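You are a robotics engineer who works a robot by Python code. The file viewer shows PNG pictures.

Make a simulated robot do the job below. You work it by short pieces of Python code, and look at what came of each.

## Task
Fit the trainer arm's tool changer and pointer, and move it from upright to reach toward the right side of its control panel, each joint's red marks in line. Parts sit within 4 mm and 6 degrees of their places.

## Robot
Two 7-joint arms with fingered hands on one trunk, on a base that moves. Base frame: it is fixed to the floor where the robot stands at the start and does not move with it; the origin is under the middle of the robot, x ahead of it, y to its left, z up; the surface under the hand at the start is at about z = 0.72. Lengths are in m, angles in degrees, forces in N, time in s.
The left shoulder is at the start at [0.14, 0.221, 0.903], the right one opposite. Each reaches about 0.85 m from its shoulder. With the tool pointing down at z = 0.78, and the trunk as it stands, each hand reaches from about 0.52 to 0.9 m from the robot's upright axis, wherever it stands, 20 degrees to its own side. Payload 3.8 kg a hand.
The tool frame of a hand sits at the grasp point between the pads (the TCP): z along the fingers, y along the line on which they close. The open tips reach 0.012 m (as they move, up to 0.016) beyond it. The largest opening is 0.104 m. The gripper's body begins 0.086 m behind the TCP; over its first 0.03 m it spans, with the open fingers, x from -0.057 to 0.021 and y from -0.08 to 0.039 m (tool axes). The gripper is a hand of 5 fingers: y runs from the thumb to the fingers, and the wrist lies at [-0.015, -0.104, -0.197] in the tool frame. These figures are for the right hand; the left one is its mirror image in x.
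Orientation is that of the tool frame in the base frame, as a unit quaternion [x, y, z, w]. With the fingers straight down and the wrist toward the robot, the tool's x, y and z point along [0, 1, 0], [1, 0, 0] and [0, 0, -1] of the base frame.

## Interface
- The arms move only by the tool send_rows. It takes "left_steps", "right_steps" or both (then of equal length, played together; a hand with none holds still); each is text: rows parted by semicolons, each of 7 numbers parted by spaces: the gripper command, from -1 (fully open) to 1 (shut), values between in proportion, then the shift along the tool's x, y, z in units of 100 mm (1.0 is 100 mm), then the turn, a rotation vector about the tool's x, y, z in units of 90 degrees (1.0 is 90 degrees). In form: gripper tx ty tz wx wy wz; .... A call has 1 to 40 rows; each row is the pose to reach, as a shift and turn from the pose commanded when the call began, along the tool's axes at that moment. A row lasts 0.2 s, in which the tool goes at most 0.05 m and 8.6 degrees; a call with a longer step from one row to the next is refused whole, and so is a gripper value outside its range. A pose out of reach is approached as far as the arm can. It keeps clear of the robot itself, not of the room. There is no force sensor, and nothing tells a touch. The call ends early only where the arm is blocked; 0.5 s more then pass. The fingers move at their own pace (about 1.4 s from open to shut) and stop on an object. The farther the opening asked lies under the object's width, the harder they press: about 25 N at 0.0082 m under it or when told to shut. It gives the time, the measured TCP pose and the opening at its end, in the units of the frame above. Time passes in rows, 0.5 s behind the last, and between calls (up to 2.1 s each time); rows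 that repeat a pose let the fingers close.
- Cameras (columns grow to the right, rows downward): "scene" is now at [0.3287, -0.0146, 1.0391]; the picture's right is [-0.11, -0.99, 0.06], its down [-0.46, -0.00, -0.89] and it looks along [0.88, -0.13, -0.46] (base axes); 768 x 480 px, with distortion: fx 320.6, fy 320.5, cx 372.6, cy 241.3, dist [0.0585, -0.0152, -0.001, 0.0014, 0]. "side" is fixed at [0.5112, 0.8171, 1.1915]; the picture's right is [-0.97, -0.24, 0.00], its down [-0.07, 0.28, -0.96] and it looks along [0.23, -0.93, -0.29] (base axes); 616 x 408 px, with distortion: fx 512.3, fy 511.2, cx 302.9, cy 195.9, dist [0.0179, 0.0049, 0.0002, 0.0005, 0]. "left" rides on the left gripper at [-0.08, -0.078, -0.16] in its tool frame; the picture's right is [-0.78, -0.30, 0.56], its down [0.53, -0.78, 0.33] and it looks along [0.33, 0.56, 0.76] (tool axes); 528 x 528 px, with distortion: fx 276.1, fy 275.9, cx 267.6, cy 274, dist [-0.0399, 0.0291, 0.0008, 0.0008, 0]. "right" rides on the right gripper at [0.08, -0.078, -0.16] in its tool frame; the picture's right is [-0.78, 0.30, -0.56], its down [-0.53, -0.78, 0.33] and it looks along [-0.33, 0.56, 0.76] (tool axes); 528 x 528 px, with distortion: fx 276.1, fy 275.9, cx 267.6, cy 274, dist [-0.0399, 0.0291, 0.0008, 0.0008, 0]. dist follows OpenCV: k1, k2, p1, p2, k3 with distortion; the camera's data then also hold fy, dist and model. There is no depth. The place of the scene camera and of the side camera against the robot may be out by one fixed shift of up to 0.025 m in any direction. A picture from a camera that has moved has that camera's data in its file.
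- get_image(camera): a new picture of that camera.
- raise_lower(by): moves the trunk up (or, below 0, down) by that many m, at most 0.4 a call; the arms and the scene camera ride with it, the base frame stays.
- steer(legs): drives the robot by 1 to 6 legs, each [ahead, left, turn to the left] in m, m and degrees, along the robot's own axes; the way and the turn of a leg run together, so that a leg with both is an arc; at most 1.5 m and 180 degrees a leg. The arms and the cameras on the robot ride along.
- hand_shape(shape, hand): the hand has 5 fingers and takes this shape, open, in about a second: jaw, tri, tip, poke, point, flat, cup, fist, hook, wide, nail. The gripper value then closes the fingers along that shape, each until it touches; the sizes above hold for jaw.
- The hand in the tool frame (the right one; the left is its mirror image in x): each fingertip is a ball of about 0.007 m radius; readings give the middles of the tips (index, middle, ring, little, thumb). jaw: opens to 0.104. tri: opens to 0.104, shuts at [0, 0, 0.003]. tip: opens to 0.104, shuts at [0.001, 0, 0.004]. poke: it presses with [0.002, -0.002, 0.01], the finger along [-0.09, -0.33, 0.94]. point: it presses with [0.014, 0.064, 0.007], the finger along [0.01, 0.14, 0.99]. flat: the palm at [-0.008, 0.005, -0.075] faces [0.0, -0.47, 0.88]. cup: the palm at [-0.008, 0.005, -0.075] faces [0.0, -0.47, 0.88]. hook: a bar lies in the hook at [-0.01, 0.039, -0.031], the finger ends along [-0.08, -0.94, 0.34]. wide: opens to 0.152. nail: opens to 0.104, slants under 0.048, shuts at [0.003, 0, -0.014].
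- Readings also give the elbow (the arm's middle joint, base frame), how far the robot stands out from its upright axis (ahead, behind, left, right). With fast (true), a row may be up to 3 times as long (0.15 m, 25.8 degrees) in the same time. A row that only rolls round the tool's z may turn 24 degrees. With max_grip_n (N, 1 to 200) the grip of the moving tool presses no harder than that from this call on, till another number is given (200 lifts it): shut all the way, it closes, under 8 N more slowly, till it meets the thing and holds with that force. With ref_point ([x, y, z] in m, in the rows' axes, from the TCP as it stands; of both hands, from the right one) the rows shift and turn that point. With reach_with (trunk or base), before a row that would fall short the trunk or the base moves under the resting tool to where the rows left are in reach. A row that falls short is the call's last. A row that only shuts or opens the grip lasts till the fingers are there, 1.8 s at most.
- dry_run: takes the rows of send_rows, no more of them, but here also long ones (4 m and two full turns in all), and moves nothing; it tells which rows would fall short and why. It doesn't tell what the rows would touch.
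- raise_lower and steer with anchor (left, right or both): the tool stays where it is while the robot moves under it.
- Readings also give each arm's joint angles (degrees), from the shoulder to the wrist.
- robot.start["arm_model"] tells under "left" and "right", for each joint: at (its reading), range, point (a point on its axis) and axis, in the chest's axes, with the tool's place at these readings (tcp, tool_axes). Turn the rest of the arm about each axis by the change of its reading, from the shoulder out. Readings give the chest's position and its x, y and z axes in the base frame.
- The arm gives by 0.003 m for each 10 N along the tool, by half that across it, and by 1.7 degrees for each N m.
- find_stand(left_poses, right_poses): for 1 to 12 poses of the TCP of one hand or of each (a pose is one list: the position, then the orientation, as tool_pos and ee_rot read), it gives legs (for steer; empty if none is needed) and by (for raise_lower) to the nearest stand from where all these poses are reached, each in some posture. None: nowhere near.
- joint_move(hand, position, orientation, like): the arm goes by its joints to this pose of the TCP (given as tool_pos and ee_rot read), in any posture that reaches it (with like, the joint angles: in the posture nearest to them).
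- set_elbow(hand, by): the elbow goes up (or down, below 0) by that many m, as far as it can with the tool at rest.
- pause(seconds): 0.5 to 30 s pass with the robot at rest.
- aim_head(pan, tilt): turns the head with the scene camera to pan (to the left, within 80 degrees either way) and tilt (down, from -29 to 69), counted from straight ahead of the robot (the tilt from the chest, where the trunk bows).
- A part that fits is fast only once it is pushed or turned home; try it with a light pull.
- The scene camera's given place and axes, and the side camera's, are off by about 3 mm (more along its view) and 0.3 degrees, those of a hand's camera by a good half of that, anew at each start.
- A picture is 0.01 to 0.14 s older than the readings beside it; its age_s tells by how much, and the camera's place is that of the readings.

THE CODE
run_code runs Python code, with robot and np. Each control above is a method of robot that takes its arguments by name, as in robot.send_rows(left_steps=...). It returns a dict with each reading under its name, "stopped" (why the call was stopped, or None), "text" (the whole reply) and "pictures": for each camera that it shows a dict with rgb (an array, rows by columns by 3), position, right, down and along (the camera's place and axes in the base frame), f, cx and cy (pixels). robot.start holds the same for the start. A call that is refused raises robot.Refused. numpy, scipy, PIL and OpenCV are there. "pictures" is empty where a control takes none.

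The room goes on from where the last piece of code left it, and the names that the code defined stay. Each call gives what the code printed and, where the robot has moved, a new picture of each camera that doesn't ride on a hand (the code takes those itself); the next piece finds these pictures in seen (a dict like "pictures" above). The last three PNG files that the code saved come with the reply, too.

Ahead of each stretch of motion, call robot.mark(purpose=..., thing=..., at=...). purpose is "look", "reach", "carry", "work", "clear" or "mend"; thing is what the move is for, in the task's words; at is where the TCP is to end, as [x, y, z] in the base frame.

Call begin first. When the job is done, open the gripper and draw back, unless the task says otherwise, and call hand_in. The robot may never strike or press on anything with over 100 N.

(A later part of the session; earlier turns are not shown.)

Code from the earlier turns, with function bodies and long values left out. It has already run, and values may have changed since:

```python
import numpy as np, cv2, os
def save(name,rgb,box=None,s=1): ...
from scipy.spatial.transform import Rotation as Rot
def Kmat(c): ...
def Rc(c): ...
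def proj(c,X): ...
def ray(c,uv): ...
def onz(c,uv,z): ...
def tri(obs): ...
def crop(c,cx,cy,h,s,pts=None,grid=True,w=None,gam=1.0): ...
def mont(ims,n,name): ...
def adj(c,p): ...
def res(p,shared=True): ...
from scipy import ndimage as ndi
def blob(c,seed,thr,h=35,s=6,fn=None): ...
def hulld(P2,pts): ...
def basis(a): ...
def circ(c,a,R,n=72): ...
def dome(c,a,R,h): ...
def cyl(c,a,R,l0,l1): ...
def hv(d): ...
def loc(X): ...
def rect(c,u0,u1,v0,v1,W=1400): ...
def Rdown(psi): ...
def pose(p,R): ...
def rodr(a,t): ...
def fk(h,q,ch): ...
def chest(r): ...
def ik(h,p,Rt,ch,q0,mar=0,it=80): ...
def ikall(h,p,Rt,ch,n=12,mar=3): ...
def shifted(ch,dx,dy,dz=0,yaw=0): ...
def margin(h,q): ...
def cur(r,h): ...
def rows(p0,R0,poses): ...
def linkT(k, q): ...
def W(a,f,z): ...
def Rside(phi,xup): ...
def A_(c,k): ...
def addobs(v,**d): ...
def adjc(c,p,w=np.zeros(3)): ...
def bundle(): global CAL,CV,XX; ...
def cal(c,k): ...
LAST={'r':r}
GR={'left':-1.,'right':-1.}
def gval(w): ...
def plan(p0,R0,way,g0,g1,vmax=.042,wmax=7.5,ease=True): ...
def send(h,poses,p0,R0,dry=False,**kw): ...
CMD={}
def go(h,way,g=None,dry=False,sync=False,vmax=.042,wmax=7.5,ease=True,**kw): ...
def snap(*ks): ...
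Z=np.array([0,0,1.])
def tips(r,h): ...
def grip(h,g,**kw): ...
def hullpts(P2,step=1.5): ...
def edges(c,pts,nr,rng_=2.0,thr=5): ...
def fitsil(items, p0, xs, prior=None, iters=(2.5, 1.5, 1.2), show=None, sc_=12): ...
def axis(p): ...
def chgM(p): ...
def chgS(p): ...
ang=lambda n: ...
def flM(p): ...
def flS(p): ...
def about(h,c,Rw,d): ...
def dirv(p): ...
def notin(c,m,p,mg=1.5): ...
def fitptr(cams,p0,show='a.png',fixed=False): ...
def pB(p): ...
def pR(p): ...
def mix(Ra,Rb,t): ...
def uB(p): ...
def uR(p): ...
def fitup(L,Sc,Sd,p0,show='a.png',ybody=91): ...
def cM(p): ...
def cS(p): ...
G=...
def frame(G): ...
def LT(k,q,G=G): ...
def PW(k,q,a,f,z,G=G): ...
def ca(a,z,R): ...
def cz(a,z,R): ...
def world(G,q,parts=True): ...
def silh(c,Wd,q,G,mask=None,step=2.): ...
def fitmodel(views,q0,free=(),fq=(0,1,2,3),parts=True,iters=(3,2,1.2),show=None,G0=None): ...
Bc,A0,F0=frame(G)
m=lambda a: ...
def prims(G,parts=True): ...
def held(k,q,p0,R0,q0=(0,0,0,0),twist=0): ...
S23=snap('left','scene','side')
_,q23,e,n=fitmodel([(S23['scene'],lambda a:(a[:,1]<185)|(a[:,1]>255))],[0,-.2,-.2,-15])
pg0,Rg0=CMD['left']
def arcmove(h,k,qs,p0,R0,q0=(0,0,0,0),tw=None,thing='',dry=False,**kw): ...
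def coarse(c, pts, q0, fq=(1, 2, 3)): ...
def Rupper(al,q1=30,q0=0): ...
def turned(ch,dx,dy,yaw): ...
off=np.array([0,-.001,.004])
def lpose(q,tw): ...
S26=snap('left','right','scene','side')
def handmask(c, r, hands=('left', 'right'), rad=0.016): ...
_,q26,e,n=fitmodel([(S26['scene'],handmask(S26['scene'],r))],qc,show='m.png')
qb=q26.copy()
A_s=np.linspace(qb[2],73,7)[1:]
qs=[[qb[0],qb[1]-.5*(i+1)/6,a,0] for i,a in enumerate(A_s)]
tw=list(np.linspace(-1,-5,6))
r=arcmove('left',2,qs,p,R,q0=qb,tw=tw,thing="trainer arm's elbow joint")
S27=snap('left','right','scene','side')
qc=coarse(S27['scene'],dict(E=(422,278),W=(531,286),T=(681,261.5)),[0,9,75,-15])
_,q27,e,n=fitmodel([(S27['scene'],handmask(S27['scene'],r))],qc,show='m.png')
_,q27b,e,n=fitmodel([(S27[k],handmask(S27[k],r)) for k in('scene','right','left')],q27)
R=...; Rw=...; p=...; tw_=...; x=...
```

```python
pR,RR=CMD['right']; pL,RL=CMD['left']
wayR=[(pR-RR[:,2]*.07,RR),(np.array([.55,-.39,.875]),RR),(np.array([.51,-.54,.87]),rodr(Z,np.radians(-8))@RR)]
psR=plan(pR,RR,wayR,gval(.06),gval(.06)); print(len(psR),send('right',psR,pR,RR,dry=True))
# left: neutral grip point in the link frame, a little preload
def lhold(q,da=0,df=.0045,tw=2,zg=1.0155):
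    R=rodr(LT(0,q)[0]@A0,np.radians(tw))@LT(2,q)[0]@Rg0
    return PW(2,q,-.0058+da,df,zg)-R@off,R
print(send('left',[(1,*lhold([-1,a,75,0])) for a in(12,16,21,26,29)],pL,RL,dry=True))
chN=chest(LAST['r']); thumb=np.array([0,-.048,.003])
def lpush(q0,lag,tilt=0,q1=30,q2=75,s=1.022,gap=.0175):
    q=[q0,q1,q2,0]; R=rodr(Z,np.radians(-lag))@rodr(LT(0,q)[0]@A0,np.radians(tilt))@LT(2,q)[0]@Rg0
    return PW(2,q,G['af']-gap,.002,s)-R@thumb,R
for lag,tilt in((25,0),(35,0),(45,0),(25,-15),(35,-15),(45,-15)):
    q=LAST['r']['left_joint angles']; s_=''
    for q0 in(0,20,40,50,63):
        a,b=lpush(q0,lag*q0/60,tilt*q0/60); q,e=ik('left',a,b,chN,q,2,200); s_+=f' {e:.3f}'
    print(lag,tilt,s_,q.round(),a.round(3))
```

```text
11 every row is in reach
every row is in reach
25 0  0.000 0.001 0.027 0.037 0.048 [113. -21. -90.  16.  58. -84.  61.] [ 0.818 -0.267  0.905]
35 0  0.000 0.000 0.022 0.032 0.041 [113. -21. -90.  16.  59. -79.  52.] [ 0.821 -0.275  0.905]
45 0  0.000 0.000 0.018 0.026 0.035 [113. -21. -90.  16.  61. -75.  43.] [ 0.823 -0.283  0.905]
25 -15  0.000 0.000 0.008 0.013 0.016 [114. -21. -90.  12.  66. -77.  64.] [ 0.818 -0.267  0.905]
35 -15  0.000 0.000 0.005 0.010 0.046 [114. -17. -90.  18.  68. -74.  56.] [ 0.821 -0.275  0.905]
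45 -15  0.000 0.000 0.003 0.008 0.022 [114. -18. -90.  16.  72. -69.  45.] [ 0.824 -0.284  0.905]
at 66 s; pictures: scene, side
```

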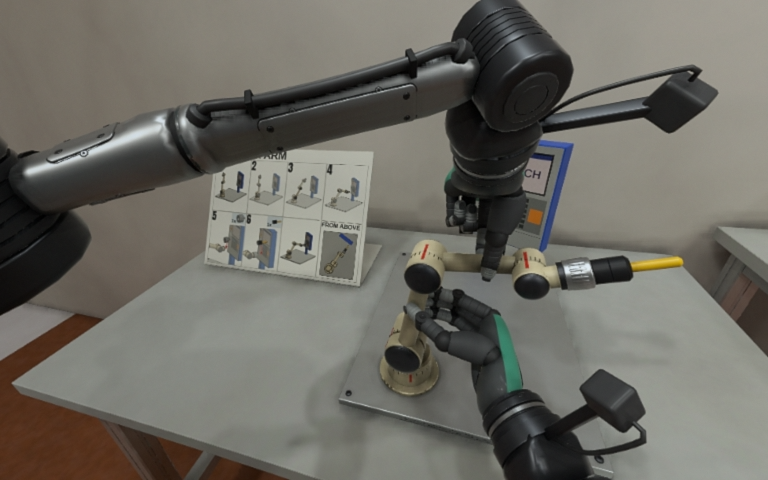

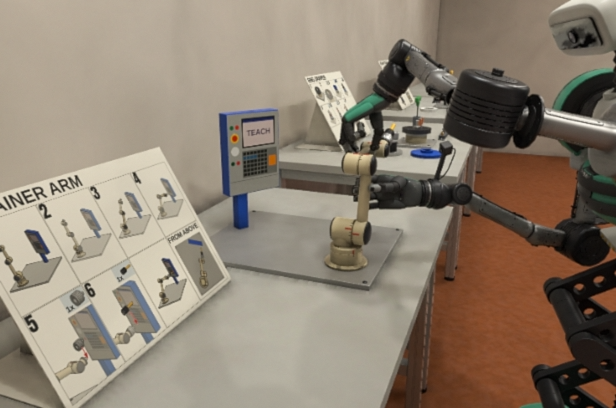

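```python
def both(psL,psR,dry=False,**kw):
    n=max(len(psL),len(psR)); psL=psL+[psL[-1]]*(n-len(psL)); psR=psR+[psR[-1]]*(n-len(psR))
    a=dict(left_steps=rows(*CMD['left'],psL),right_steps=rows(*CMD['right'],psR))
    if dry: return robot.dry_run(**a)['text']
    r=robot.send_rows(**a,**kw); LAST['r']=r
    for h,ps in(('left',psL),('right',psR)):
        GR[h]=ps[-1][0]; CMD[h]=cur(r,h) if r['stopped'] else ps[-1][1:]; p,R=cur(r,h)
        print(h,r['stopped'],p,(p-ps[-1][1])*1000,r[h+'_finger_gap'],r[h+'_joint angles'])
    return r
g=gval(.05); Rpark=Rside(52,1)
psR=plan(pR,RR,[(pR-RR[:,2]*.06,RR),(np.array([.578,-.34,.878]),mix(RR,Rpark,.7))],g,g,vmax=.03)
psR=[(g if i<2 else .9,a,b) for i,(_,a,b) in enumerate(psR)]
seq=[(1,10),(6,10.5),(12,12),(17,16),(20,21),(22,26),(22,29)]
psL=[(1,pL,RL)]*3+[(1,*lhold([a,b,75,0])) for a,b in seq]
print(len(psR),both(psL,psR,dry=True))
```

```text
7 every row is in reach
left fingertips at the last pose, as now bent (base frame): [[0.714, -0.326, 0.905], [0.712, -0.309, 0.909], [0.701, -0.316, 0.982], [0.698, -0.307, 0.989], [0.684, -0.325, 0.91]]
right fingertips at the last pose, as now bent (base frame): [[0.593, -0.347, 0.885], [0.594, -0.347, 0.868], [0.591, -0.349, 0.852], [0.581, -0.356, 0.835], [0.566, -0.329, 0.879]]
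at 66 s; pictures: scene, side
```

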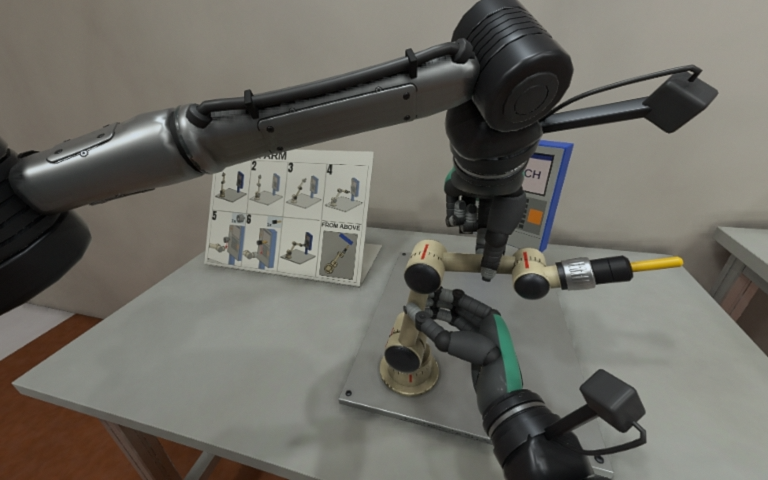

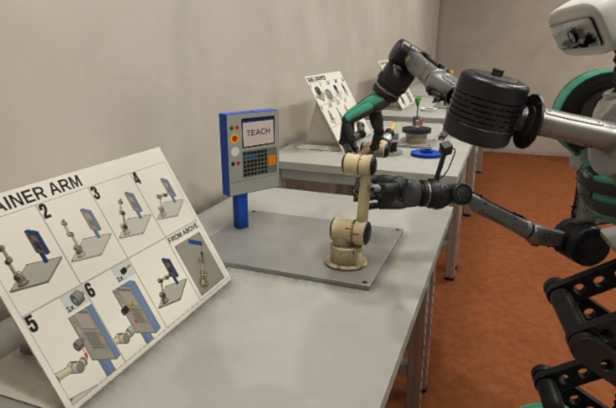

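```python
psR=[(g if i<3 else .9,a,b) for i,(_,a,b) in enumerate(psR)]
robot.mark(purpose='clear',thing="trainer arm's upper arm",at=list(map(float,psR[-1][1])))
r=grip('right',g)
assert r['right_finger_gap']>.038
robot.mark(purpose='work',thing="trainer arm's base and shoulder joints",at=list(map(float,psL[-1][1])))
r=both(psL,psR); print(r['left_fingertips'],r['right_fingertips'])
S28=snap('left','right','scene','side')
_,q28,e,n=fitmodel([(S28['scene'],handmask(S28['scene'],r))],[21,29,74.5,-14.6],iters=(6,4,2,1.2),show='m.png'); print(q28,e,n)
mont([crop(S28['right'],264,264,260,1),crop(S28['left'],264,264,260,1),crop(S28['side'],348,235,30,9)],3,'r5.png')
```

```text
t=68.0 n=1 stopped=None pos=[ 0.6373 -0.2042  0.8986] err=[ 1.4978 -0.1811  1.8442] rot=[0.1 0.2 0. ] gap=0.0484 q=[11.3, -1.2, -19.9, 121.4, 14.8, -23.3, 81.4]
left None [ 0.699  -0.3218  0.9111] [-2.6353  0.154  -0.2522] 0.0136 [117.7, -20.9, -93.4, 35.1, 66.4, -96.0, 62.5]
right None [ 0.5785 -0.3406  0.8791] [ 0.5 -0.6  1.1] 0.0053 [-7.7, 14.7, -3.6, 138.0, 23.3, -20.9, 82.4]
[[-0.0083, 0.0117, 0.004], [0.0082, 0.0129, 0.0041], [0.0253, -0.0041, -0.0665], [0.0366, -0.0053, -0.0705], [-0.0003, -0.0169, 0.0034]] [[0.0058, 0.0094, 0.0044], [-0.0109, 0.0087, 0.0031], [-0.0266, 0.0103, 0.0005], [-0.0426, 0.0115, -0.0123], [-0.0002, -0.0098, 0.0034]]
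[ 20.6916  28.1257  75.0993 -14.335 ] 0.1999999999999318 349
at 71 s; pictures: scene, side, m.png, r5.png
```

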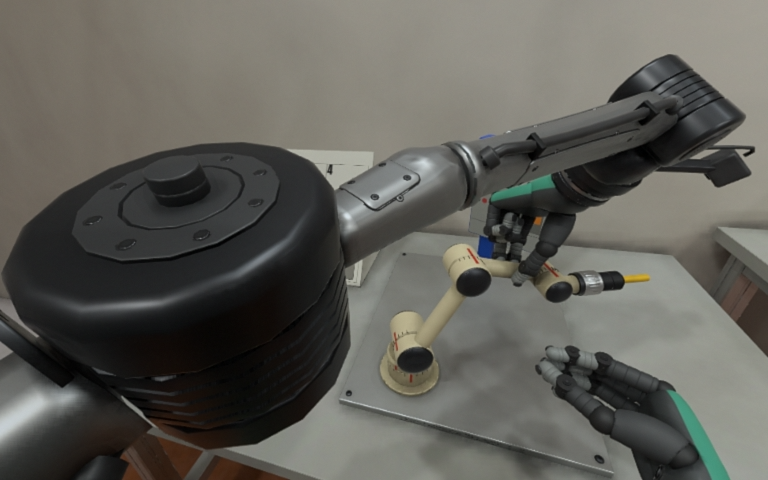

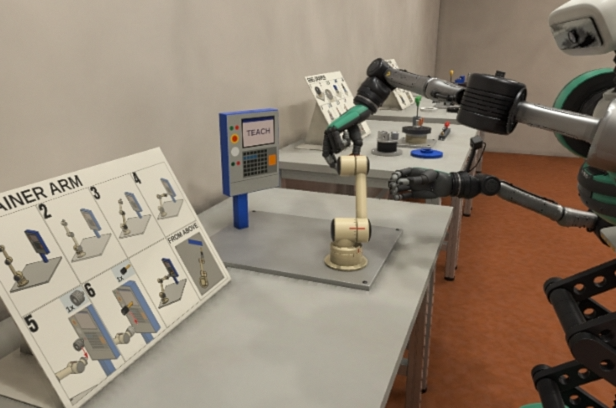

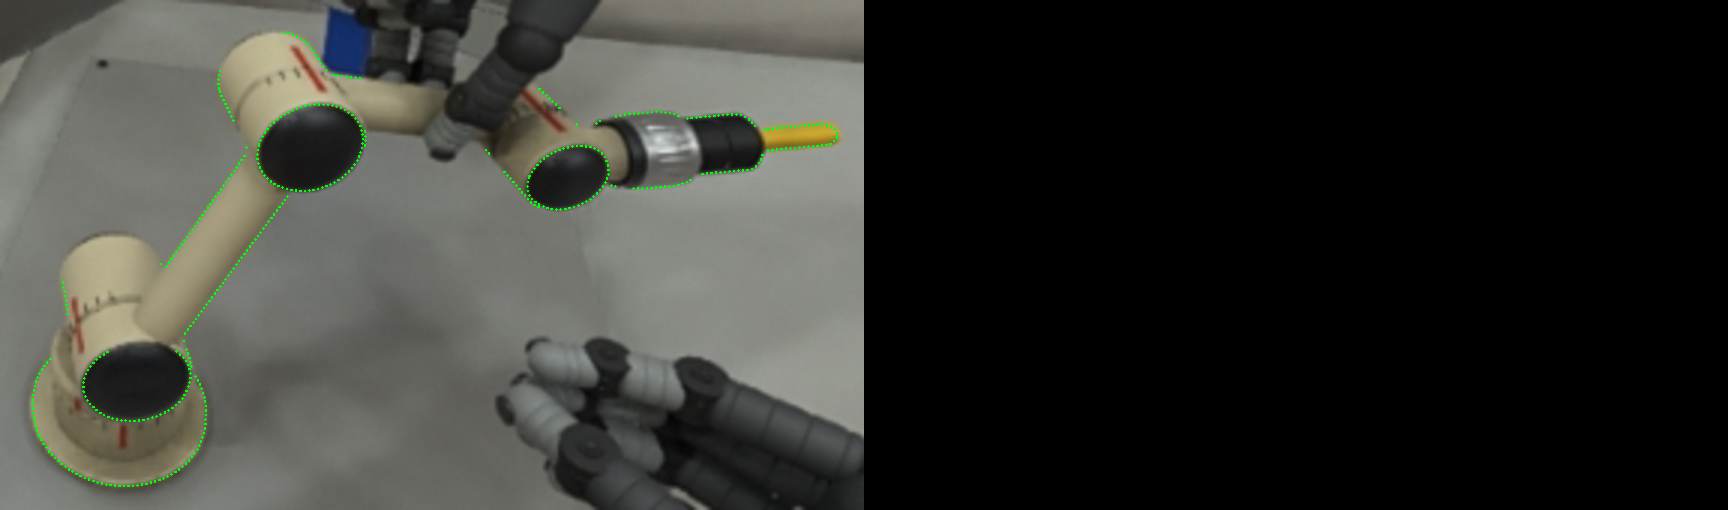

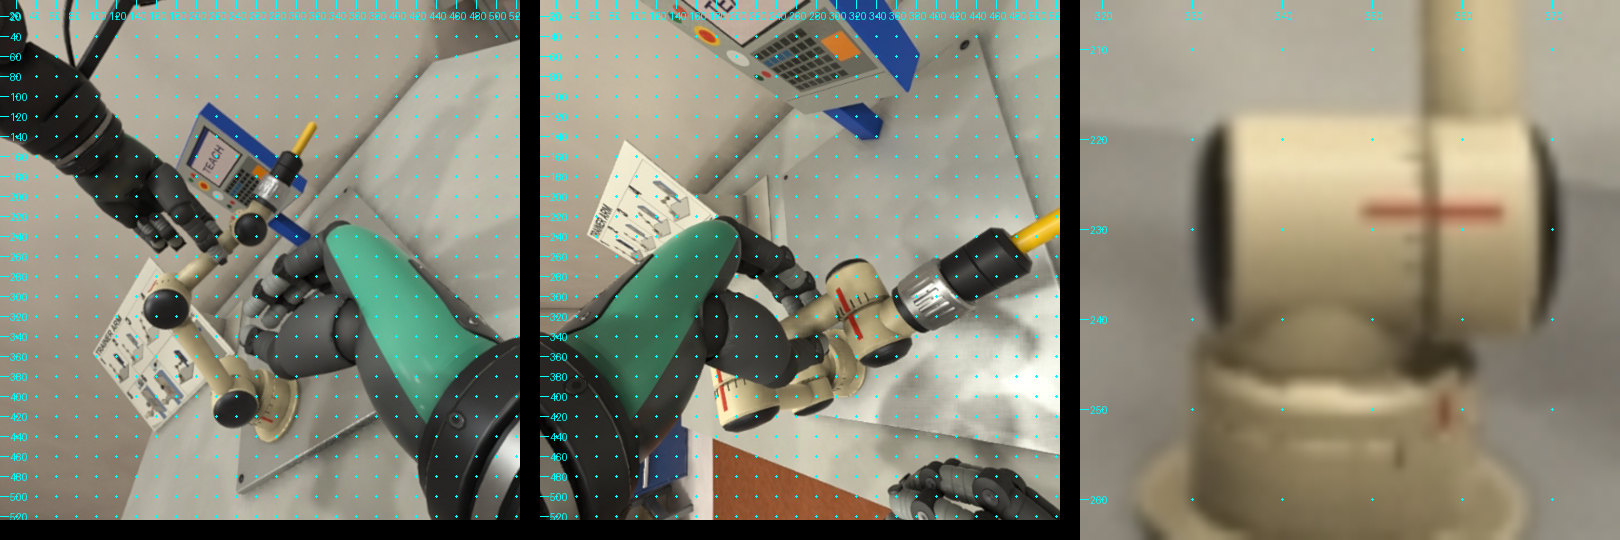

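```python
def marks(c,q,j,span=16):
    # angle of the moving mark minus the fixed one, from the unwrapped housing; returns (fixed, moving, error in the joint's sense)
    th=np.arange(-span,span+.01,.25); red=c['rgb'].astype(float); red=red[...,0]-.5*(red[...,1]+red[...,2])*1.18
    Rw,t=LT(max(j-1,0),q); B,A,F=frame(G); out=[]
    for half in(0,1):
        if j==0:
            zz=np.linspace(*((.7525,.7625),(.768,.773))[half],8); T=np.radians(th+180-45+60+G['yaw']); P=B+np.stack([.0335*np.cos(T)[None]+0*zz[:,None],.0335*np.sin(T)[None]+0*zz[:,None],zz[:,None]+0*T[None]],-1); N=(P-B)*[1,1,0]
        else:
            zc,rad,ang0=((G['zs'],.0258,30),(G['ze'],.022,75),(G['zw'],.0172,-15))[j-1]
            near=(half==1) if j!=2 else (half==0)
            aa=np.linspace(-.034,-.024,8) if near else np.linspace(-.016,-.006,8); T=np.radians(th+ang0)
            n=(-np.cos(T)[:,None]*F+np.sin(T)[:,None]*Z); P=(B+zc*Z+aa[:,None,None]*A+rad*n[None])@Rw.T+t; N=np.broadcast_to(n@Rw.T,P.shape)
        uv=proj(c,P.reshape(-1,3)); v=ndi.map_coordinates(red,uv[:,::-1].T,order=3).reshape(len(P),-1).mean(0)
        v=v-np.percentile(v,20); w=np.clip(v-.3*v.max(),0,None); d=c['position']-P.mean((0,1)); cs=N[0,len(th)//2]@d/np.linalg.norm(d)/np.linalg.norm(N[0,len(th)//2])
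        out+=[(w@th)/w.sum(),v.max()]
    return f'j{j} fix {out[0]:.1f} mov {out[2]:.1f} err {out[2]-out[0]:.1f} (contrast {out[1]:.0f},{out[3]:.0f}; facing {cs:.2f})'
_,q28b,e,n=fitmodel([(S28[k],handmask(S28[k],r)) for k in('scene','right','side')],q28); print(q28b,e,n)
for k,js in(('side',[1]),('scene',[1,2,3]),('left',[3])):
    for j in js: print(k,marks(S28[k],q28b,j))
print('S23',marks(S23['left'],q23,3)); print('S27',marks(S27['left'],q27,3),marks(S27['scene'],q27,3),marks(S27['scene'],q27,2))
print('start',marks(CV['side0'],[0,0,0,0],1,45),marks(CV['side0'],[0,0,0,0],3,30)); print(marks(CV['scene0'],[0,0,0,0],0,75)); print(marks(S28['scene'],q28b,0,55),marks(S28['right'],q28b,0,55))
```

```text
[ 21.4245  28.6267  75.8702 -15.6745] 0.4482343307164456 767
side j1 fix -2.6 mov -3.3 err -0.7 (contrast 36,50; facing 0.98)
scene j1 fix -4.3 mov -6.7 err -2.3 (contrast 43,46; facing 0.45)
scene j2 fix -1.9 mov -1.5 err 0.4 (contrast 73,67; facing 0.41)
scene j3 fix 5.9 mov 4.9 err -1.0 (contrast 42,46; facing 0.53)
left j3 fix 0.7 mov 0.5 err -0.2 (contrast 110,102; facing 0.80)
S23 j3 fix -10.2 mov -9.6 err 0.6 (contrast 73,71; facing 0.83)
S27 j3 fix 10.7 mov 11.0 err 0.3 (contrast 124,146; facing 0.75) j3 fix -0.5 mov 0.3 err 0.8 (contrast 80,102; facing 0.53) j2 fix -0.7 mov -1.4 err -0.8 (contrast 92,86; facing 0.49)
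start j1 fix -0.9 mov -31.4 err -30.4 (contrast 38,39; facing 0.96) j3 fix 1.7 mov 15.2 err 13.5 (contrast 39,38; facing 0.89)
j0 fix 2.0 mov -59.9 err -61.9 (contrast 54,52; facing 0.66)
j0 fix -0.5 mov -40.0 err -39.5 (contrast 45,31; facing 0.63) j0 fix -5.3 mov 33.2 err 38.6 (contrast 49,12; facing 0.68)
at 71 s; pictures: none, as the robot has not moved
```

```python
p,R=CMD['left']; qa=np.array([21,28.4,75.2,0])
r=arcmove('left',2,[[21,30,75.1,0]],p,R,q0=qa,thing="trainer arm's shoulder joint")
S29=snap('left','right','scene','side')
_,q29,e,n=fitmodel([(S29['scene'],handmask(S29['scene'],r))],[20.7,29.7,75.1,-14.3]); print(q29,e,n)
_,q29b,e,n=fitmodel([(S29[k],handmask(S29[k],r)) for k in('scene','right','side')],q29); print(q29b,e,n)
for k,js in(('side',[1]),('scene',[1,2,3]),('left',[3])):
    for j in js: print(k,marks(S29[k],q29b,j))
```

```text
t=71.5 n=1 stopped=None pos=[ 0.7001 -0.3239  0.9055] err=[-2.2215  0.8822 -2.1606] rot=[-0.4  0.2 -0.1] gap=0.0134 q=[116.7, -23.3, -91.6, 31.3, 63.4, -96.6, 60.5]
[[-0.0083, 0.0117, 0.004], [0.0082, 0.0129, 0.0041], [0.0253, -0.0041, -0.0665], [0.0366, -0.0053, -0.0705], [-0.0003, -0.0169, 0.0034]]
[ 20.8068  29.6526  75.8591 -14.589 ] 0.20000000000004547 346
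[ 21.6048  30.2625  76.3186 -15.3629] 0.42549051887539235 739
side j1 fix -2.7 mov -2.1 err 0.6 (contrast 38,42; facing 0.98)
scene j1 fix -5.0 mov -5.6 err -0.6 (contrast 44,49; facing 0.45)
scene j2 fix -2.5 mov -1.5 err 1.0 (contrast 69,64; facing 0.40)
scene j3 fix 4.9 mov 3.8 err -1.1 (contrast 38,42; facing 0.51)
left j3 fix -0.8 mov -1.0 err -0.2 (contrast 105,97; facing 0.81)
at 72 s; pictures: scene, side
```

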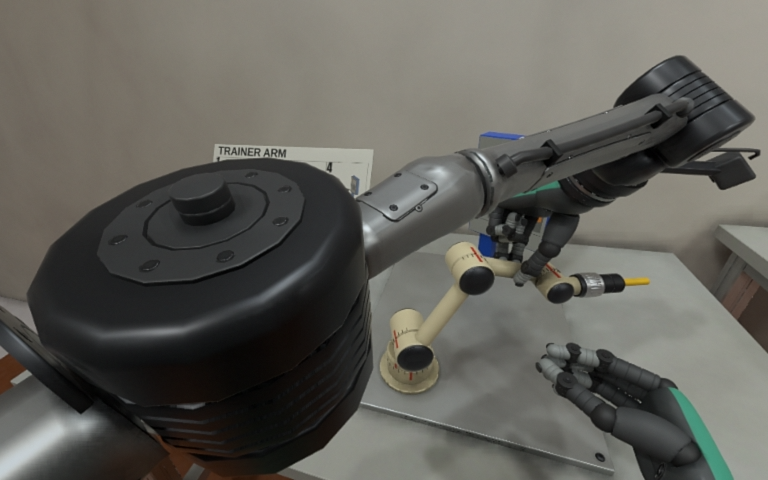

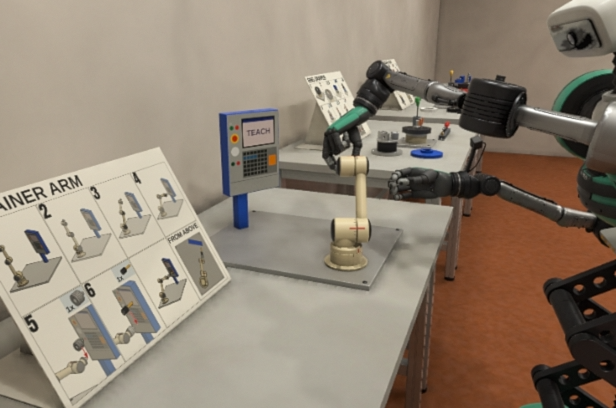

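```python
qf=np.array([21.2,30,75.9,-15.]); tipR=np.array([-.0025,.009,.004])
def rpush(q0,gap=0,q=None):
    q=np.array(qf if q is None else q); q[0]=q0; R=Rside(np.interp(q0,[21,60],[46,60]),1); a=LT(0,q)[0]@A0
    return PW(3,q,G['cw']-G['hc']+.001,0,G['zw'])-a*(.0075+gap)-R@tipR,R
pL,RL=CMD['left']; g=gval(.05)
psL=plan(pL,RL,[(pL-RL[:,2]*.05+[0,.008,0],RL),(np.array([.68,-.22,1.03]),mix(RL,Rdown(0),.6)),(np.array([.64,.0,1.06]),Rdown(0))],g,g)
psR=[(.9,*CMD['right'])]*2+plan(*CMD['right'],[rpush(21.2,.018)],.9,.9,vmax=.022)
print(len(psL),len(psR),both(psL,psR,dry=True).split('\n')[0])
print(robot.dry_run(right_steps=rows(*CMD['right'],[(.9,*rpush(a)) for a in(21,30,40,50,62)]))['text'].split('\n')[0])
robot.mark(purpose='clear',thing="trainer arm's forearm",at=list(map(float,psL[-1][1])))
r=grip('left',g)
assert r['left_finger_gap']>.038
robot.mark(purpose='reach',thing="trainer arm's wrist housing",at=list(map(float,rpush(21.2)[0])))
r=both(psL,psR)
S30=snap('left','right','scene','side')
_,q30,e,n=fitmodel([(S30['scene'],handmask(S30['scene'],r))],q29,show='m.png'); print(q30,e,n)
_,q30b,e,n=fitmodel([(S30[k],handmask(S30[k],r)) for k in('scene','right','side')],q30); print(q30b,e,n)
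for k,js in(('side',[1]),('scene',[0,1,2,3])):
    for j in js: print(k,marks(S30[k],q30b,j,55 if j==0 else 16))
p,R=cur(r,'right'); print('apex in tool',R.T@(PW(3,q30b,G['cw']-G['hc'],0,G['zw'])-p),R.T@(LT(0,q30b)[0]@A0))
mont([crop(S30['right'],260,290,110,4)],1,'r6.png')
```

```text
12 7 left hand would fall short: row 1, 2 (row 1: joint 2 at its end (1 is at the shoulder); short by 0.02 m and 0.0 degrees; another posture of the arm reaches the last pose; with reach_with the robot looks for a place from which the rows are in reach)
every row is in reach
t=73.4 n=1 stopped=None pos=[ 0.7003 -0.3237  0.906 ] err=[-2.0215  1.0822 -1.6606] rot=[-0.3  0.1 -0.1] gap=0.0497 q=[116.7, -23.2, -91.6, 31.5, 63.4, -96.6, 60.6]
left None [ 0.7018 -0.3243  0.9088] [  61.8 -324.3 -151.2] 0.0497 [116.9, -23.4, -91.5, 31.1, 63.4, -96.6, 60.3]
right None [ 0.5786 -0.3405  0.8789] [-52.3102  34.9041 -21.0428] 0.0059 [-7.5, 15.1, -3.6, 138.5, 22.4, -21.2, 83.6]
[ 20.8114  29.6653  75.8787 -14.6553] 0.19976025235939687 353
[ 21.6562  30.3473  76.4252 -15.767 ] 0.43091774459576015 778
side j1 fix -2.7 mov -2.1 err 0.6 (contrast 37,42; facing 0.98)
scene j0 fix -0.8 mov -40.4 err -39.6 (contrast 42,28; facing 0.63)
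scene j1 fix -4.9 mov -5.7 err -0.8 (contrast 44,48; facing 0.45)
scene j2 fix -3.1 mov -1.9 err 1.2 (contrast 72,67; facing 0.39)
scene j3 fix 10.1 mov 4.6 err -5.5 (contrast 10,37; facing 0.51)
apex in tool [0.017  0.0898 0.0233] [-0.0211  0.6559  0.7546]
at 74 s; pictures: scene, side, m.png, r6.png
```

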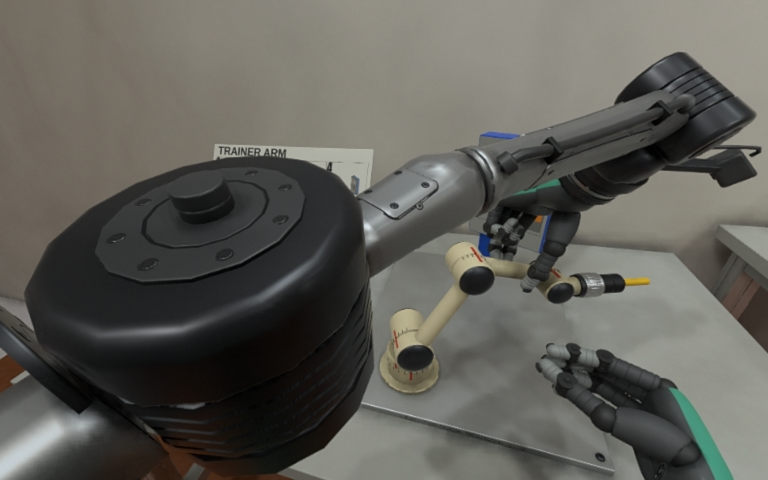

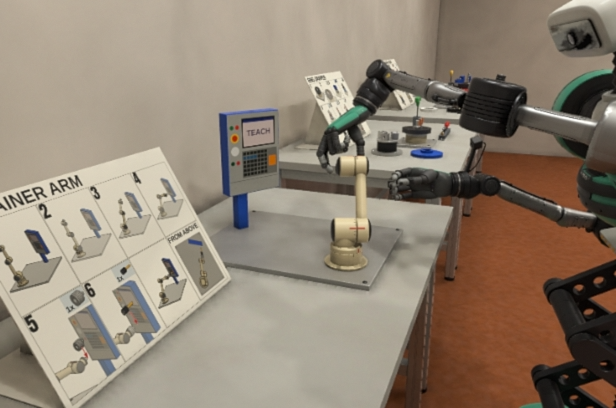

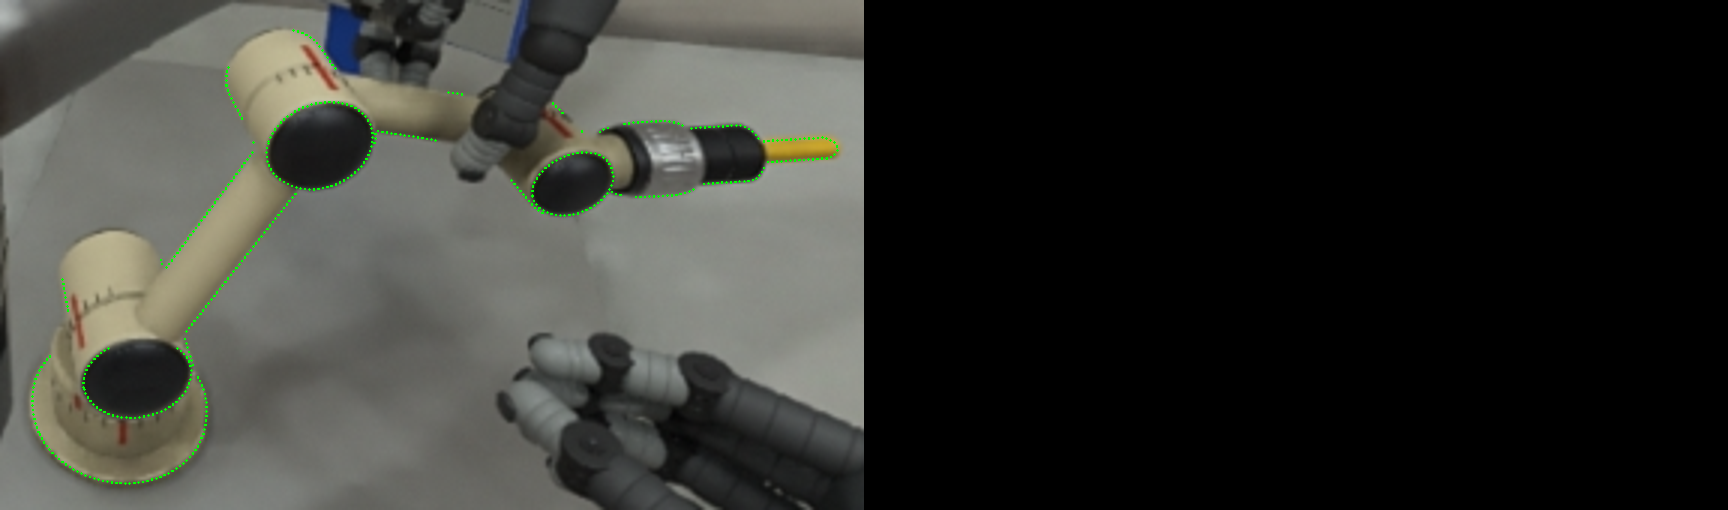

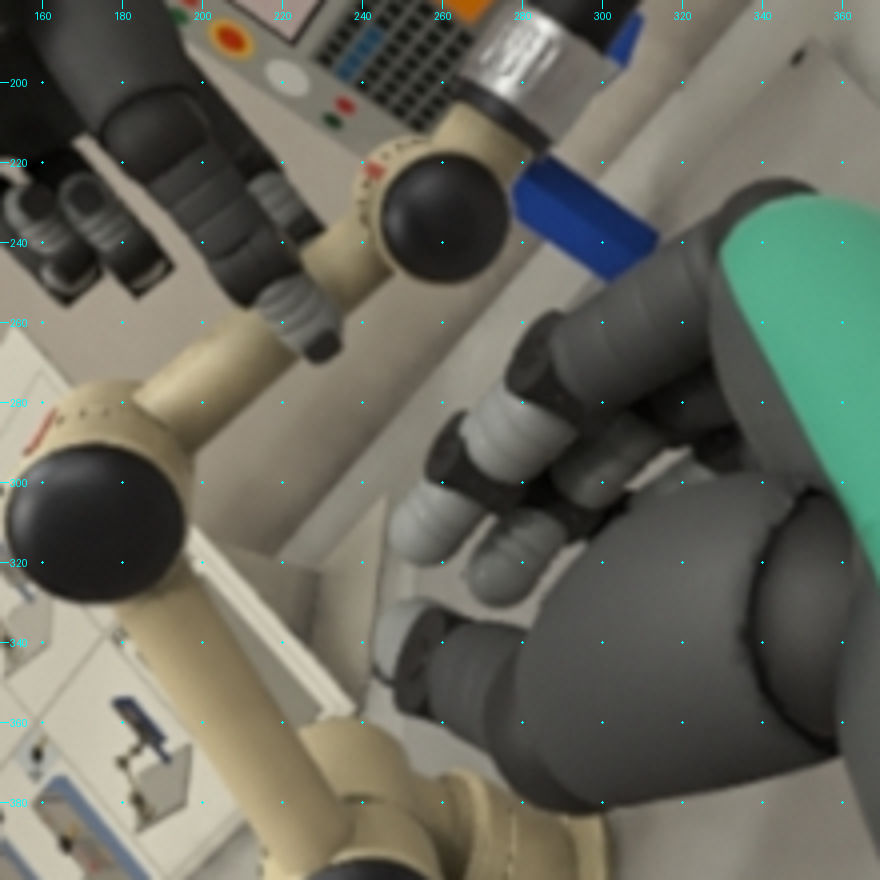

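```python
CMD['left']=cur(r,'left'); CMD['right']=(np.array([.578,-.34,.878]),mix(RR,Rpark,.7)); pL,RL=CMD['left']
an=LT(0,q30b)[0]@A0; fn=LT(0,q30b)[0]@F0
psL=plan(pL,RL,[(pL+Z*.045-fn*.008,rodr(an,np.radians(-12))@RL),(np.array([.68,-.22,1.03]),mix(RL,Rdown(0),.9)),(np.array([.64,.0,1.06]),Rdown(0))],g,g)
psR=[(.9,*CMD['right'])]*2+plan(*CMD['right'],[rpush(21.2,.018)],.9,.9,vmax=.022)
txt=both(psL,psR,dry=True).split('\n')[0]; print(txt,[p[1].round(3) for p in psL[:3]])
if txt.startswith('every row'):
    robot.mark(purpose='reach',thing="trainer arm's wrist housing",at=list(map(float,rpush(21.2)[0])))
    r=both(psL,psR)
    S30=snap('left','right','scene','side')
    _,q30,e,n=fitmodel([(S30['scene'],handmask(S30['scene'],r))],q29,show='m.png'); print(q30,e,n)
    _,q30b,e,n=fitmodel([(S30[k],handmask(S30[k],r)) for k in('scene','right','side')],q30); print(q30b,e,n)
    for k,js in(('side',[1]),('scene',[0,1,2,3])):
        for j in js: print(k,marks(S30[k],q30b,j,55 if j==0 else 16))
    p,R=cur(r,'right'); print('apex in tool',R.T@(PW(3,q30b,G['cw']-G['hc'],0,G['zw'])-p),R.T@(LT(0,q30b)[0]@A0))
    mont([crop(S30['right'],260,290,110,4)],1,'r6.png')
```

```text
every row is in reach [array([ 0.702, -0.324,  0.919]), array([ 0.7  , -0.319,  0.945]), array([ 0.696, -0.3  ,  0.979])]
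left None [ 0.6378 -0.0003  1.0615] [-2.2 -0.3  1.5] 0.0496 [124.0, 55.2, -73.3, 102.3, 79.2, -92.8, 44.8]
right None [ 0.6306 -0.3765  0.8991] [-0.3102 -1.0959 -0.8428] 0.0059 [2.9, 12.1, -2.3, 134.6, 8.2, -30.0, 94.3]
[ 20.8439  29.7053  75.961  -14.8699] 0.2000000000000064 360
[ 21.2343  29.9272  75.9545 -14.454 ] 0.29999999999997584 668
side j1 fix -2.5 mov -2.0 err 0.6 (contrast 36,41; facing 0.98)
scene j0 fix -0.7 mov -40.8 err -40.1 (contrast 42,26; facing 0.63)
scene j1 fix -4.6 mov -4.8 err -0.1 (contrast 45,46; facing 0.45)
scene j2 fix -0.3 mov 0.2 err 0.5 (contrast 69,66; facing 0.40)
scene j3 fix 0.0 mov 0.3 err 0.3 (contrast 58,66; facing 0.52)
apex in tool [-0.0014  0.0217  0.0257] [0.0032 0.5386 0.8425]
at 77 s; pictures: scene, side, m.png, r6.png
```

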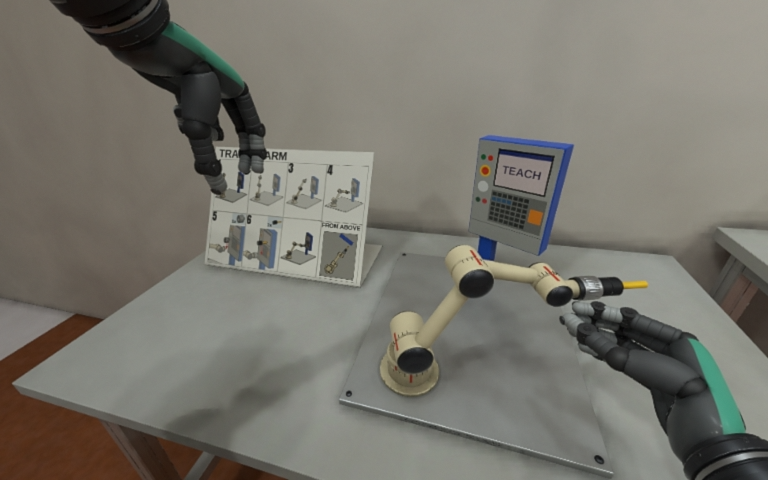

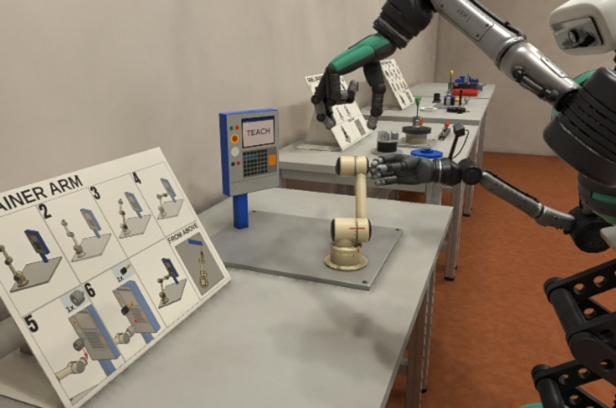

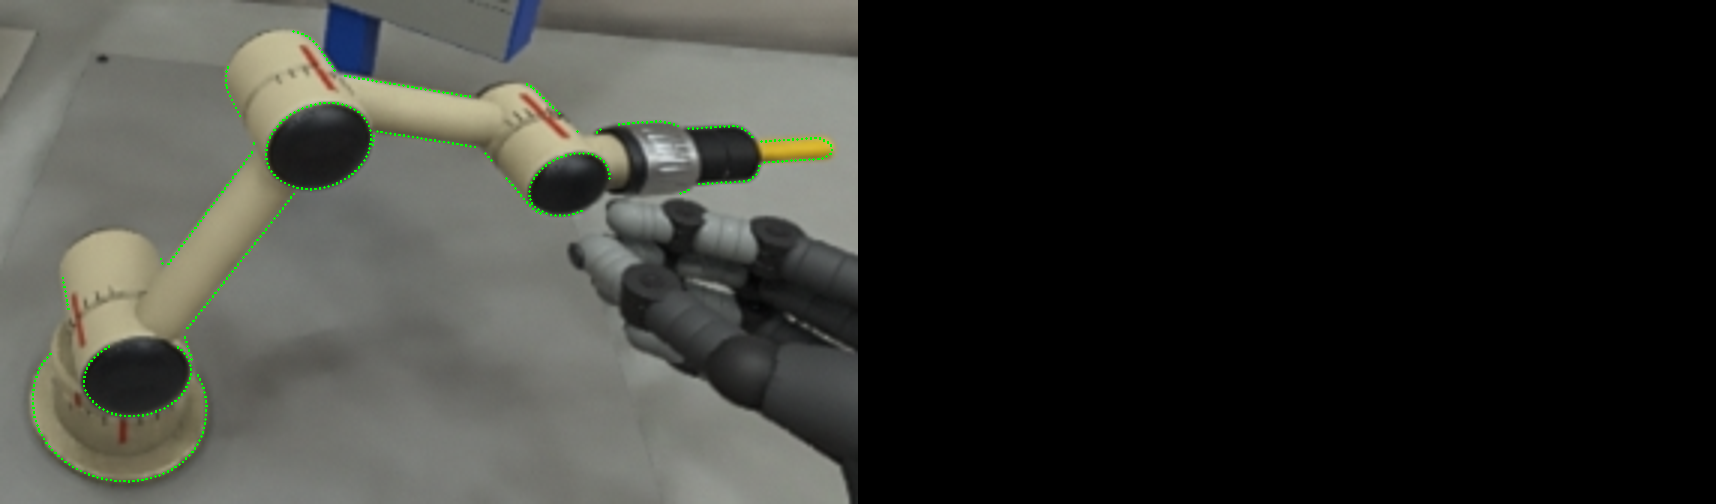

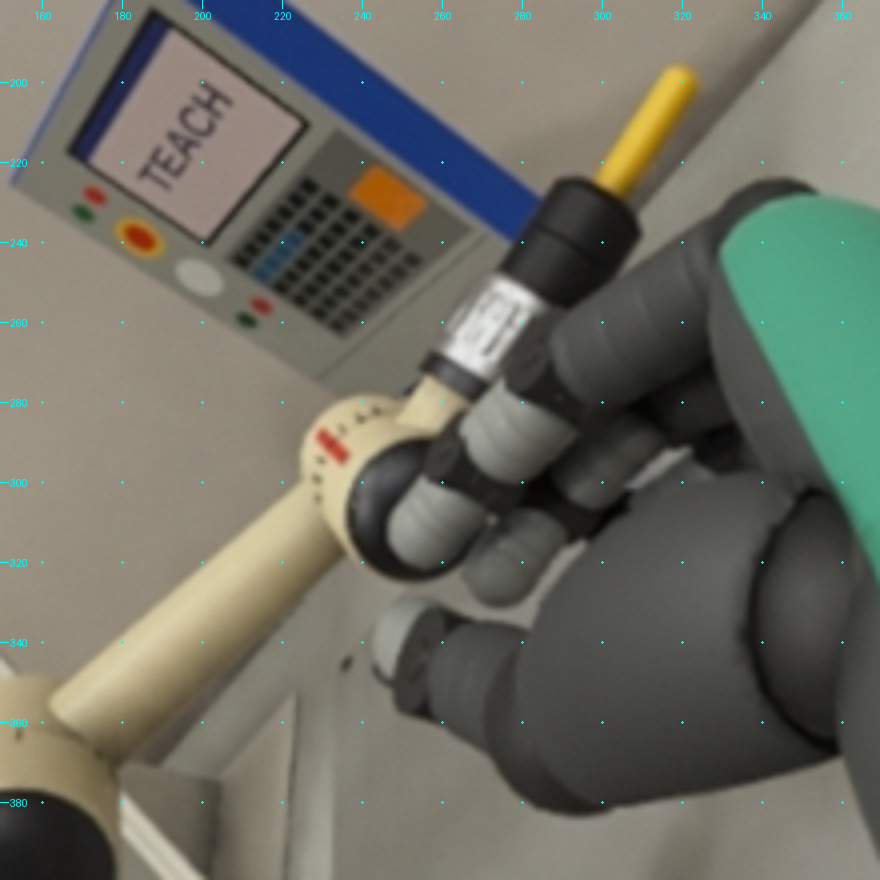

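```python
qf=np.array([21.1,29.9,75.9,-14.7])
ps=[(.9,*rpush(21.1,.007)),(.9,*rpush(21.6))]+[(.9,*rpush(a)) for a in(25,30,36,42,47.5,52,55,56.5)]
txt=send('right',ps,*CMD['right'],dry=True); print(txt)
assert txt.startswith('every row')
robot.mark(purpose='work',thing="trainer arm's base joint",at=list(map(float,ps[-1][1])))
r=send('right',ps,*CMD['right']); CMD['right']=ps[-1][1:]
S31=snap('left','right','scene','side')
_,q31,e,n=fitmodel([(S31['scene'],handmask(S31['scene'],r))],[56.5,29.8,75.9,-14.7],iters=(6,4,2,1.2),show='m.png'); print(q31,e,n)
_,q31b,e,n=fitmodel([(S31[k],handmask(S31[k],r)) for k in('scene','right','side','left')],q31); print(q31b,e,n)
for k,js in(('side',[1]),('scene',[0,1,2,3]),('right',[0]),('left',[0,1,2])):
    for j in js: print(k,marks(S31[k],q31b,j))
mont([crop(S31['right'],260,290,130,3),crop(S31['scene'],412,355,40,10)],2,'r7.png')
```

```text
every row is in reach
t=79.0 n=10 stopped=None pos=[ 0.757  -0.3491  0.901 ] err=[ 0.1843 -1.6405  0.7511] rot=[ 0.   0.1 -0.2] gap=0.0059 q=[34.2, 27.8, -16.5, 104.6, 29.8, -21.9, 93.4]
[ 56.1688  28.4484  77.4847 -14.9843] 0.3320679793252532 236
[ 56.6808  29.0678  78.3888 -16.8356] 0.4000000000000057 513
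side j1 fix -3.1 mov -2.2 err 0.9 (contrast 44,47; facing 0.77)
scene j0 fix -1.1 mov -4.5 err -3.4 (contrast 46,39; facing 0.63)
scene j1 fix -4.3 mov -4.2 err 0.2 (contrast 67,72; facing 0.80)
scene j2 fix -2.7 mov -0.2 err 2.5 (contrast 18,10; facing 0.28)
scene j3 fix 9.6 mov 9.9 err 0.3 (contrast 43,41; facing 0.43)
code65:15: RuntimeWarning: invalid value encountered in scalar divide
  out+=[(w@th)/w.sum(),v.max()]
right j0 fix nan mov nan err nan (contrast 0,0; facing 0.20)
left j0 fix 2.6 mov 5.5 err 3.0 (contrast 23,6; facing 0.14)
left j1 fix -7.8 mov -8.7 err -0.9 (contrast 73,45; facing 0.75)
left j2 fix nan mov -1.4 err nan (contrast 0,11; facing 0.58)
at 79 s; pictures: scene, side, m.png, r7.png
```

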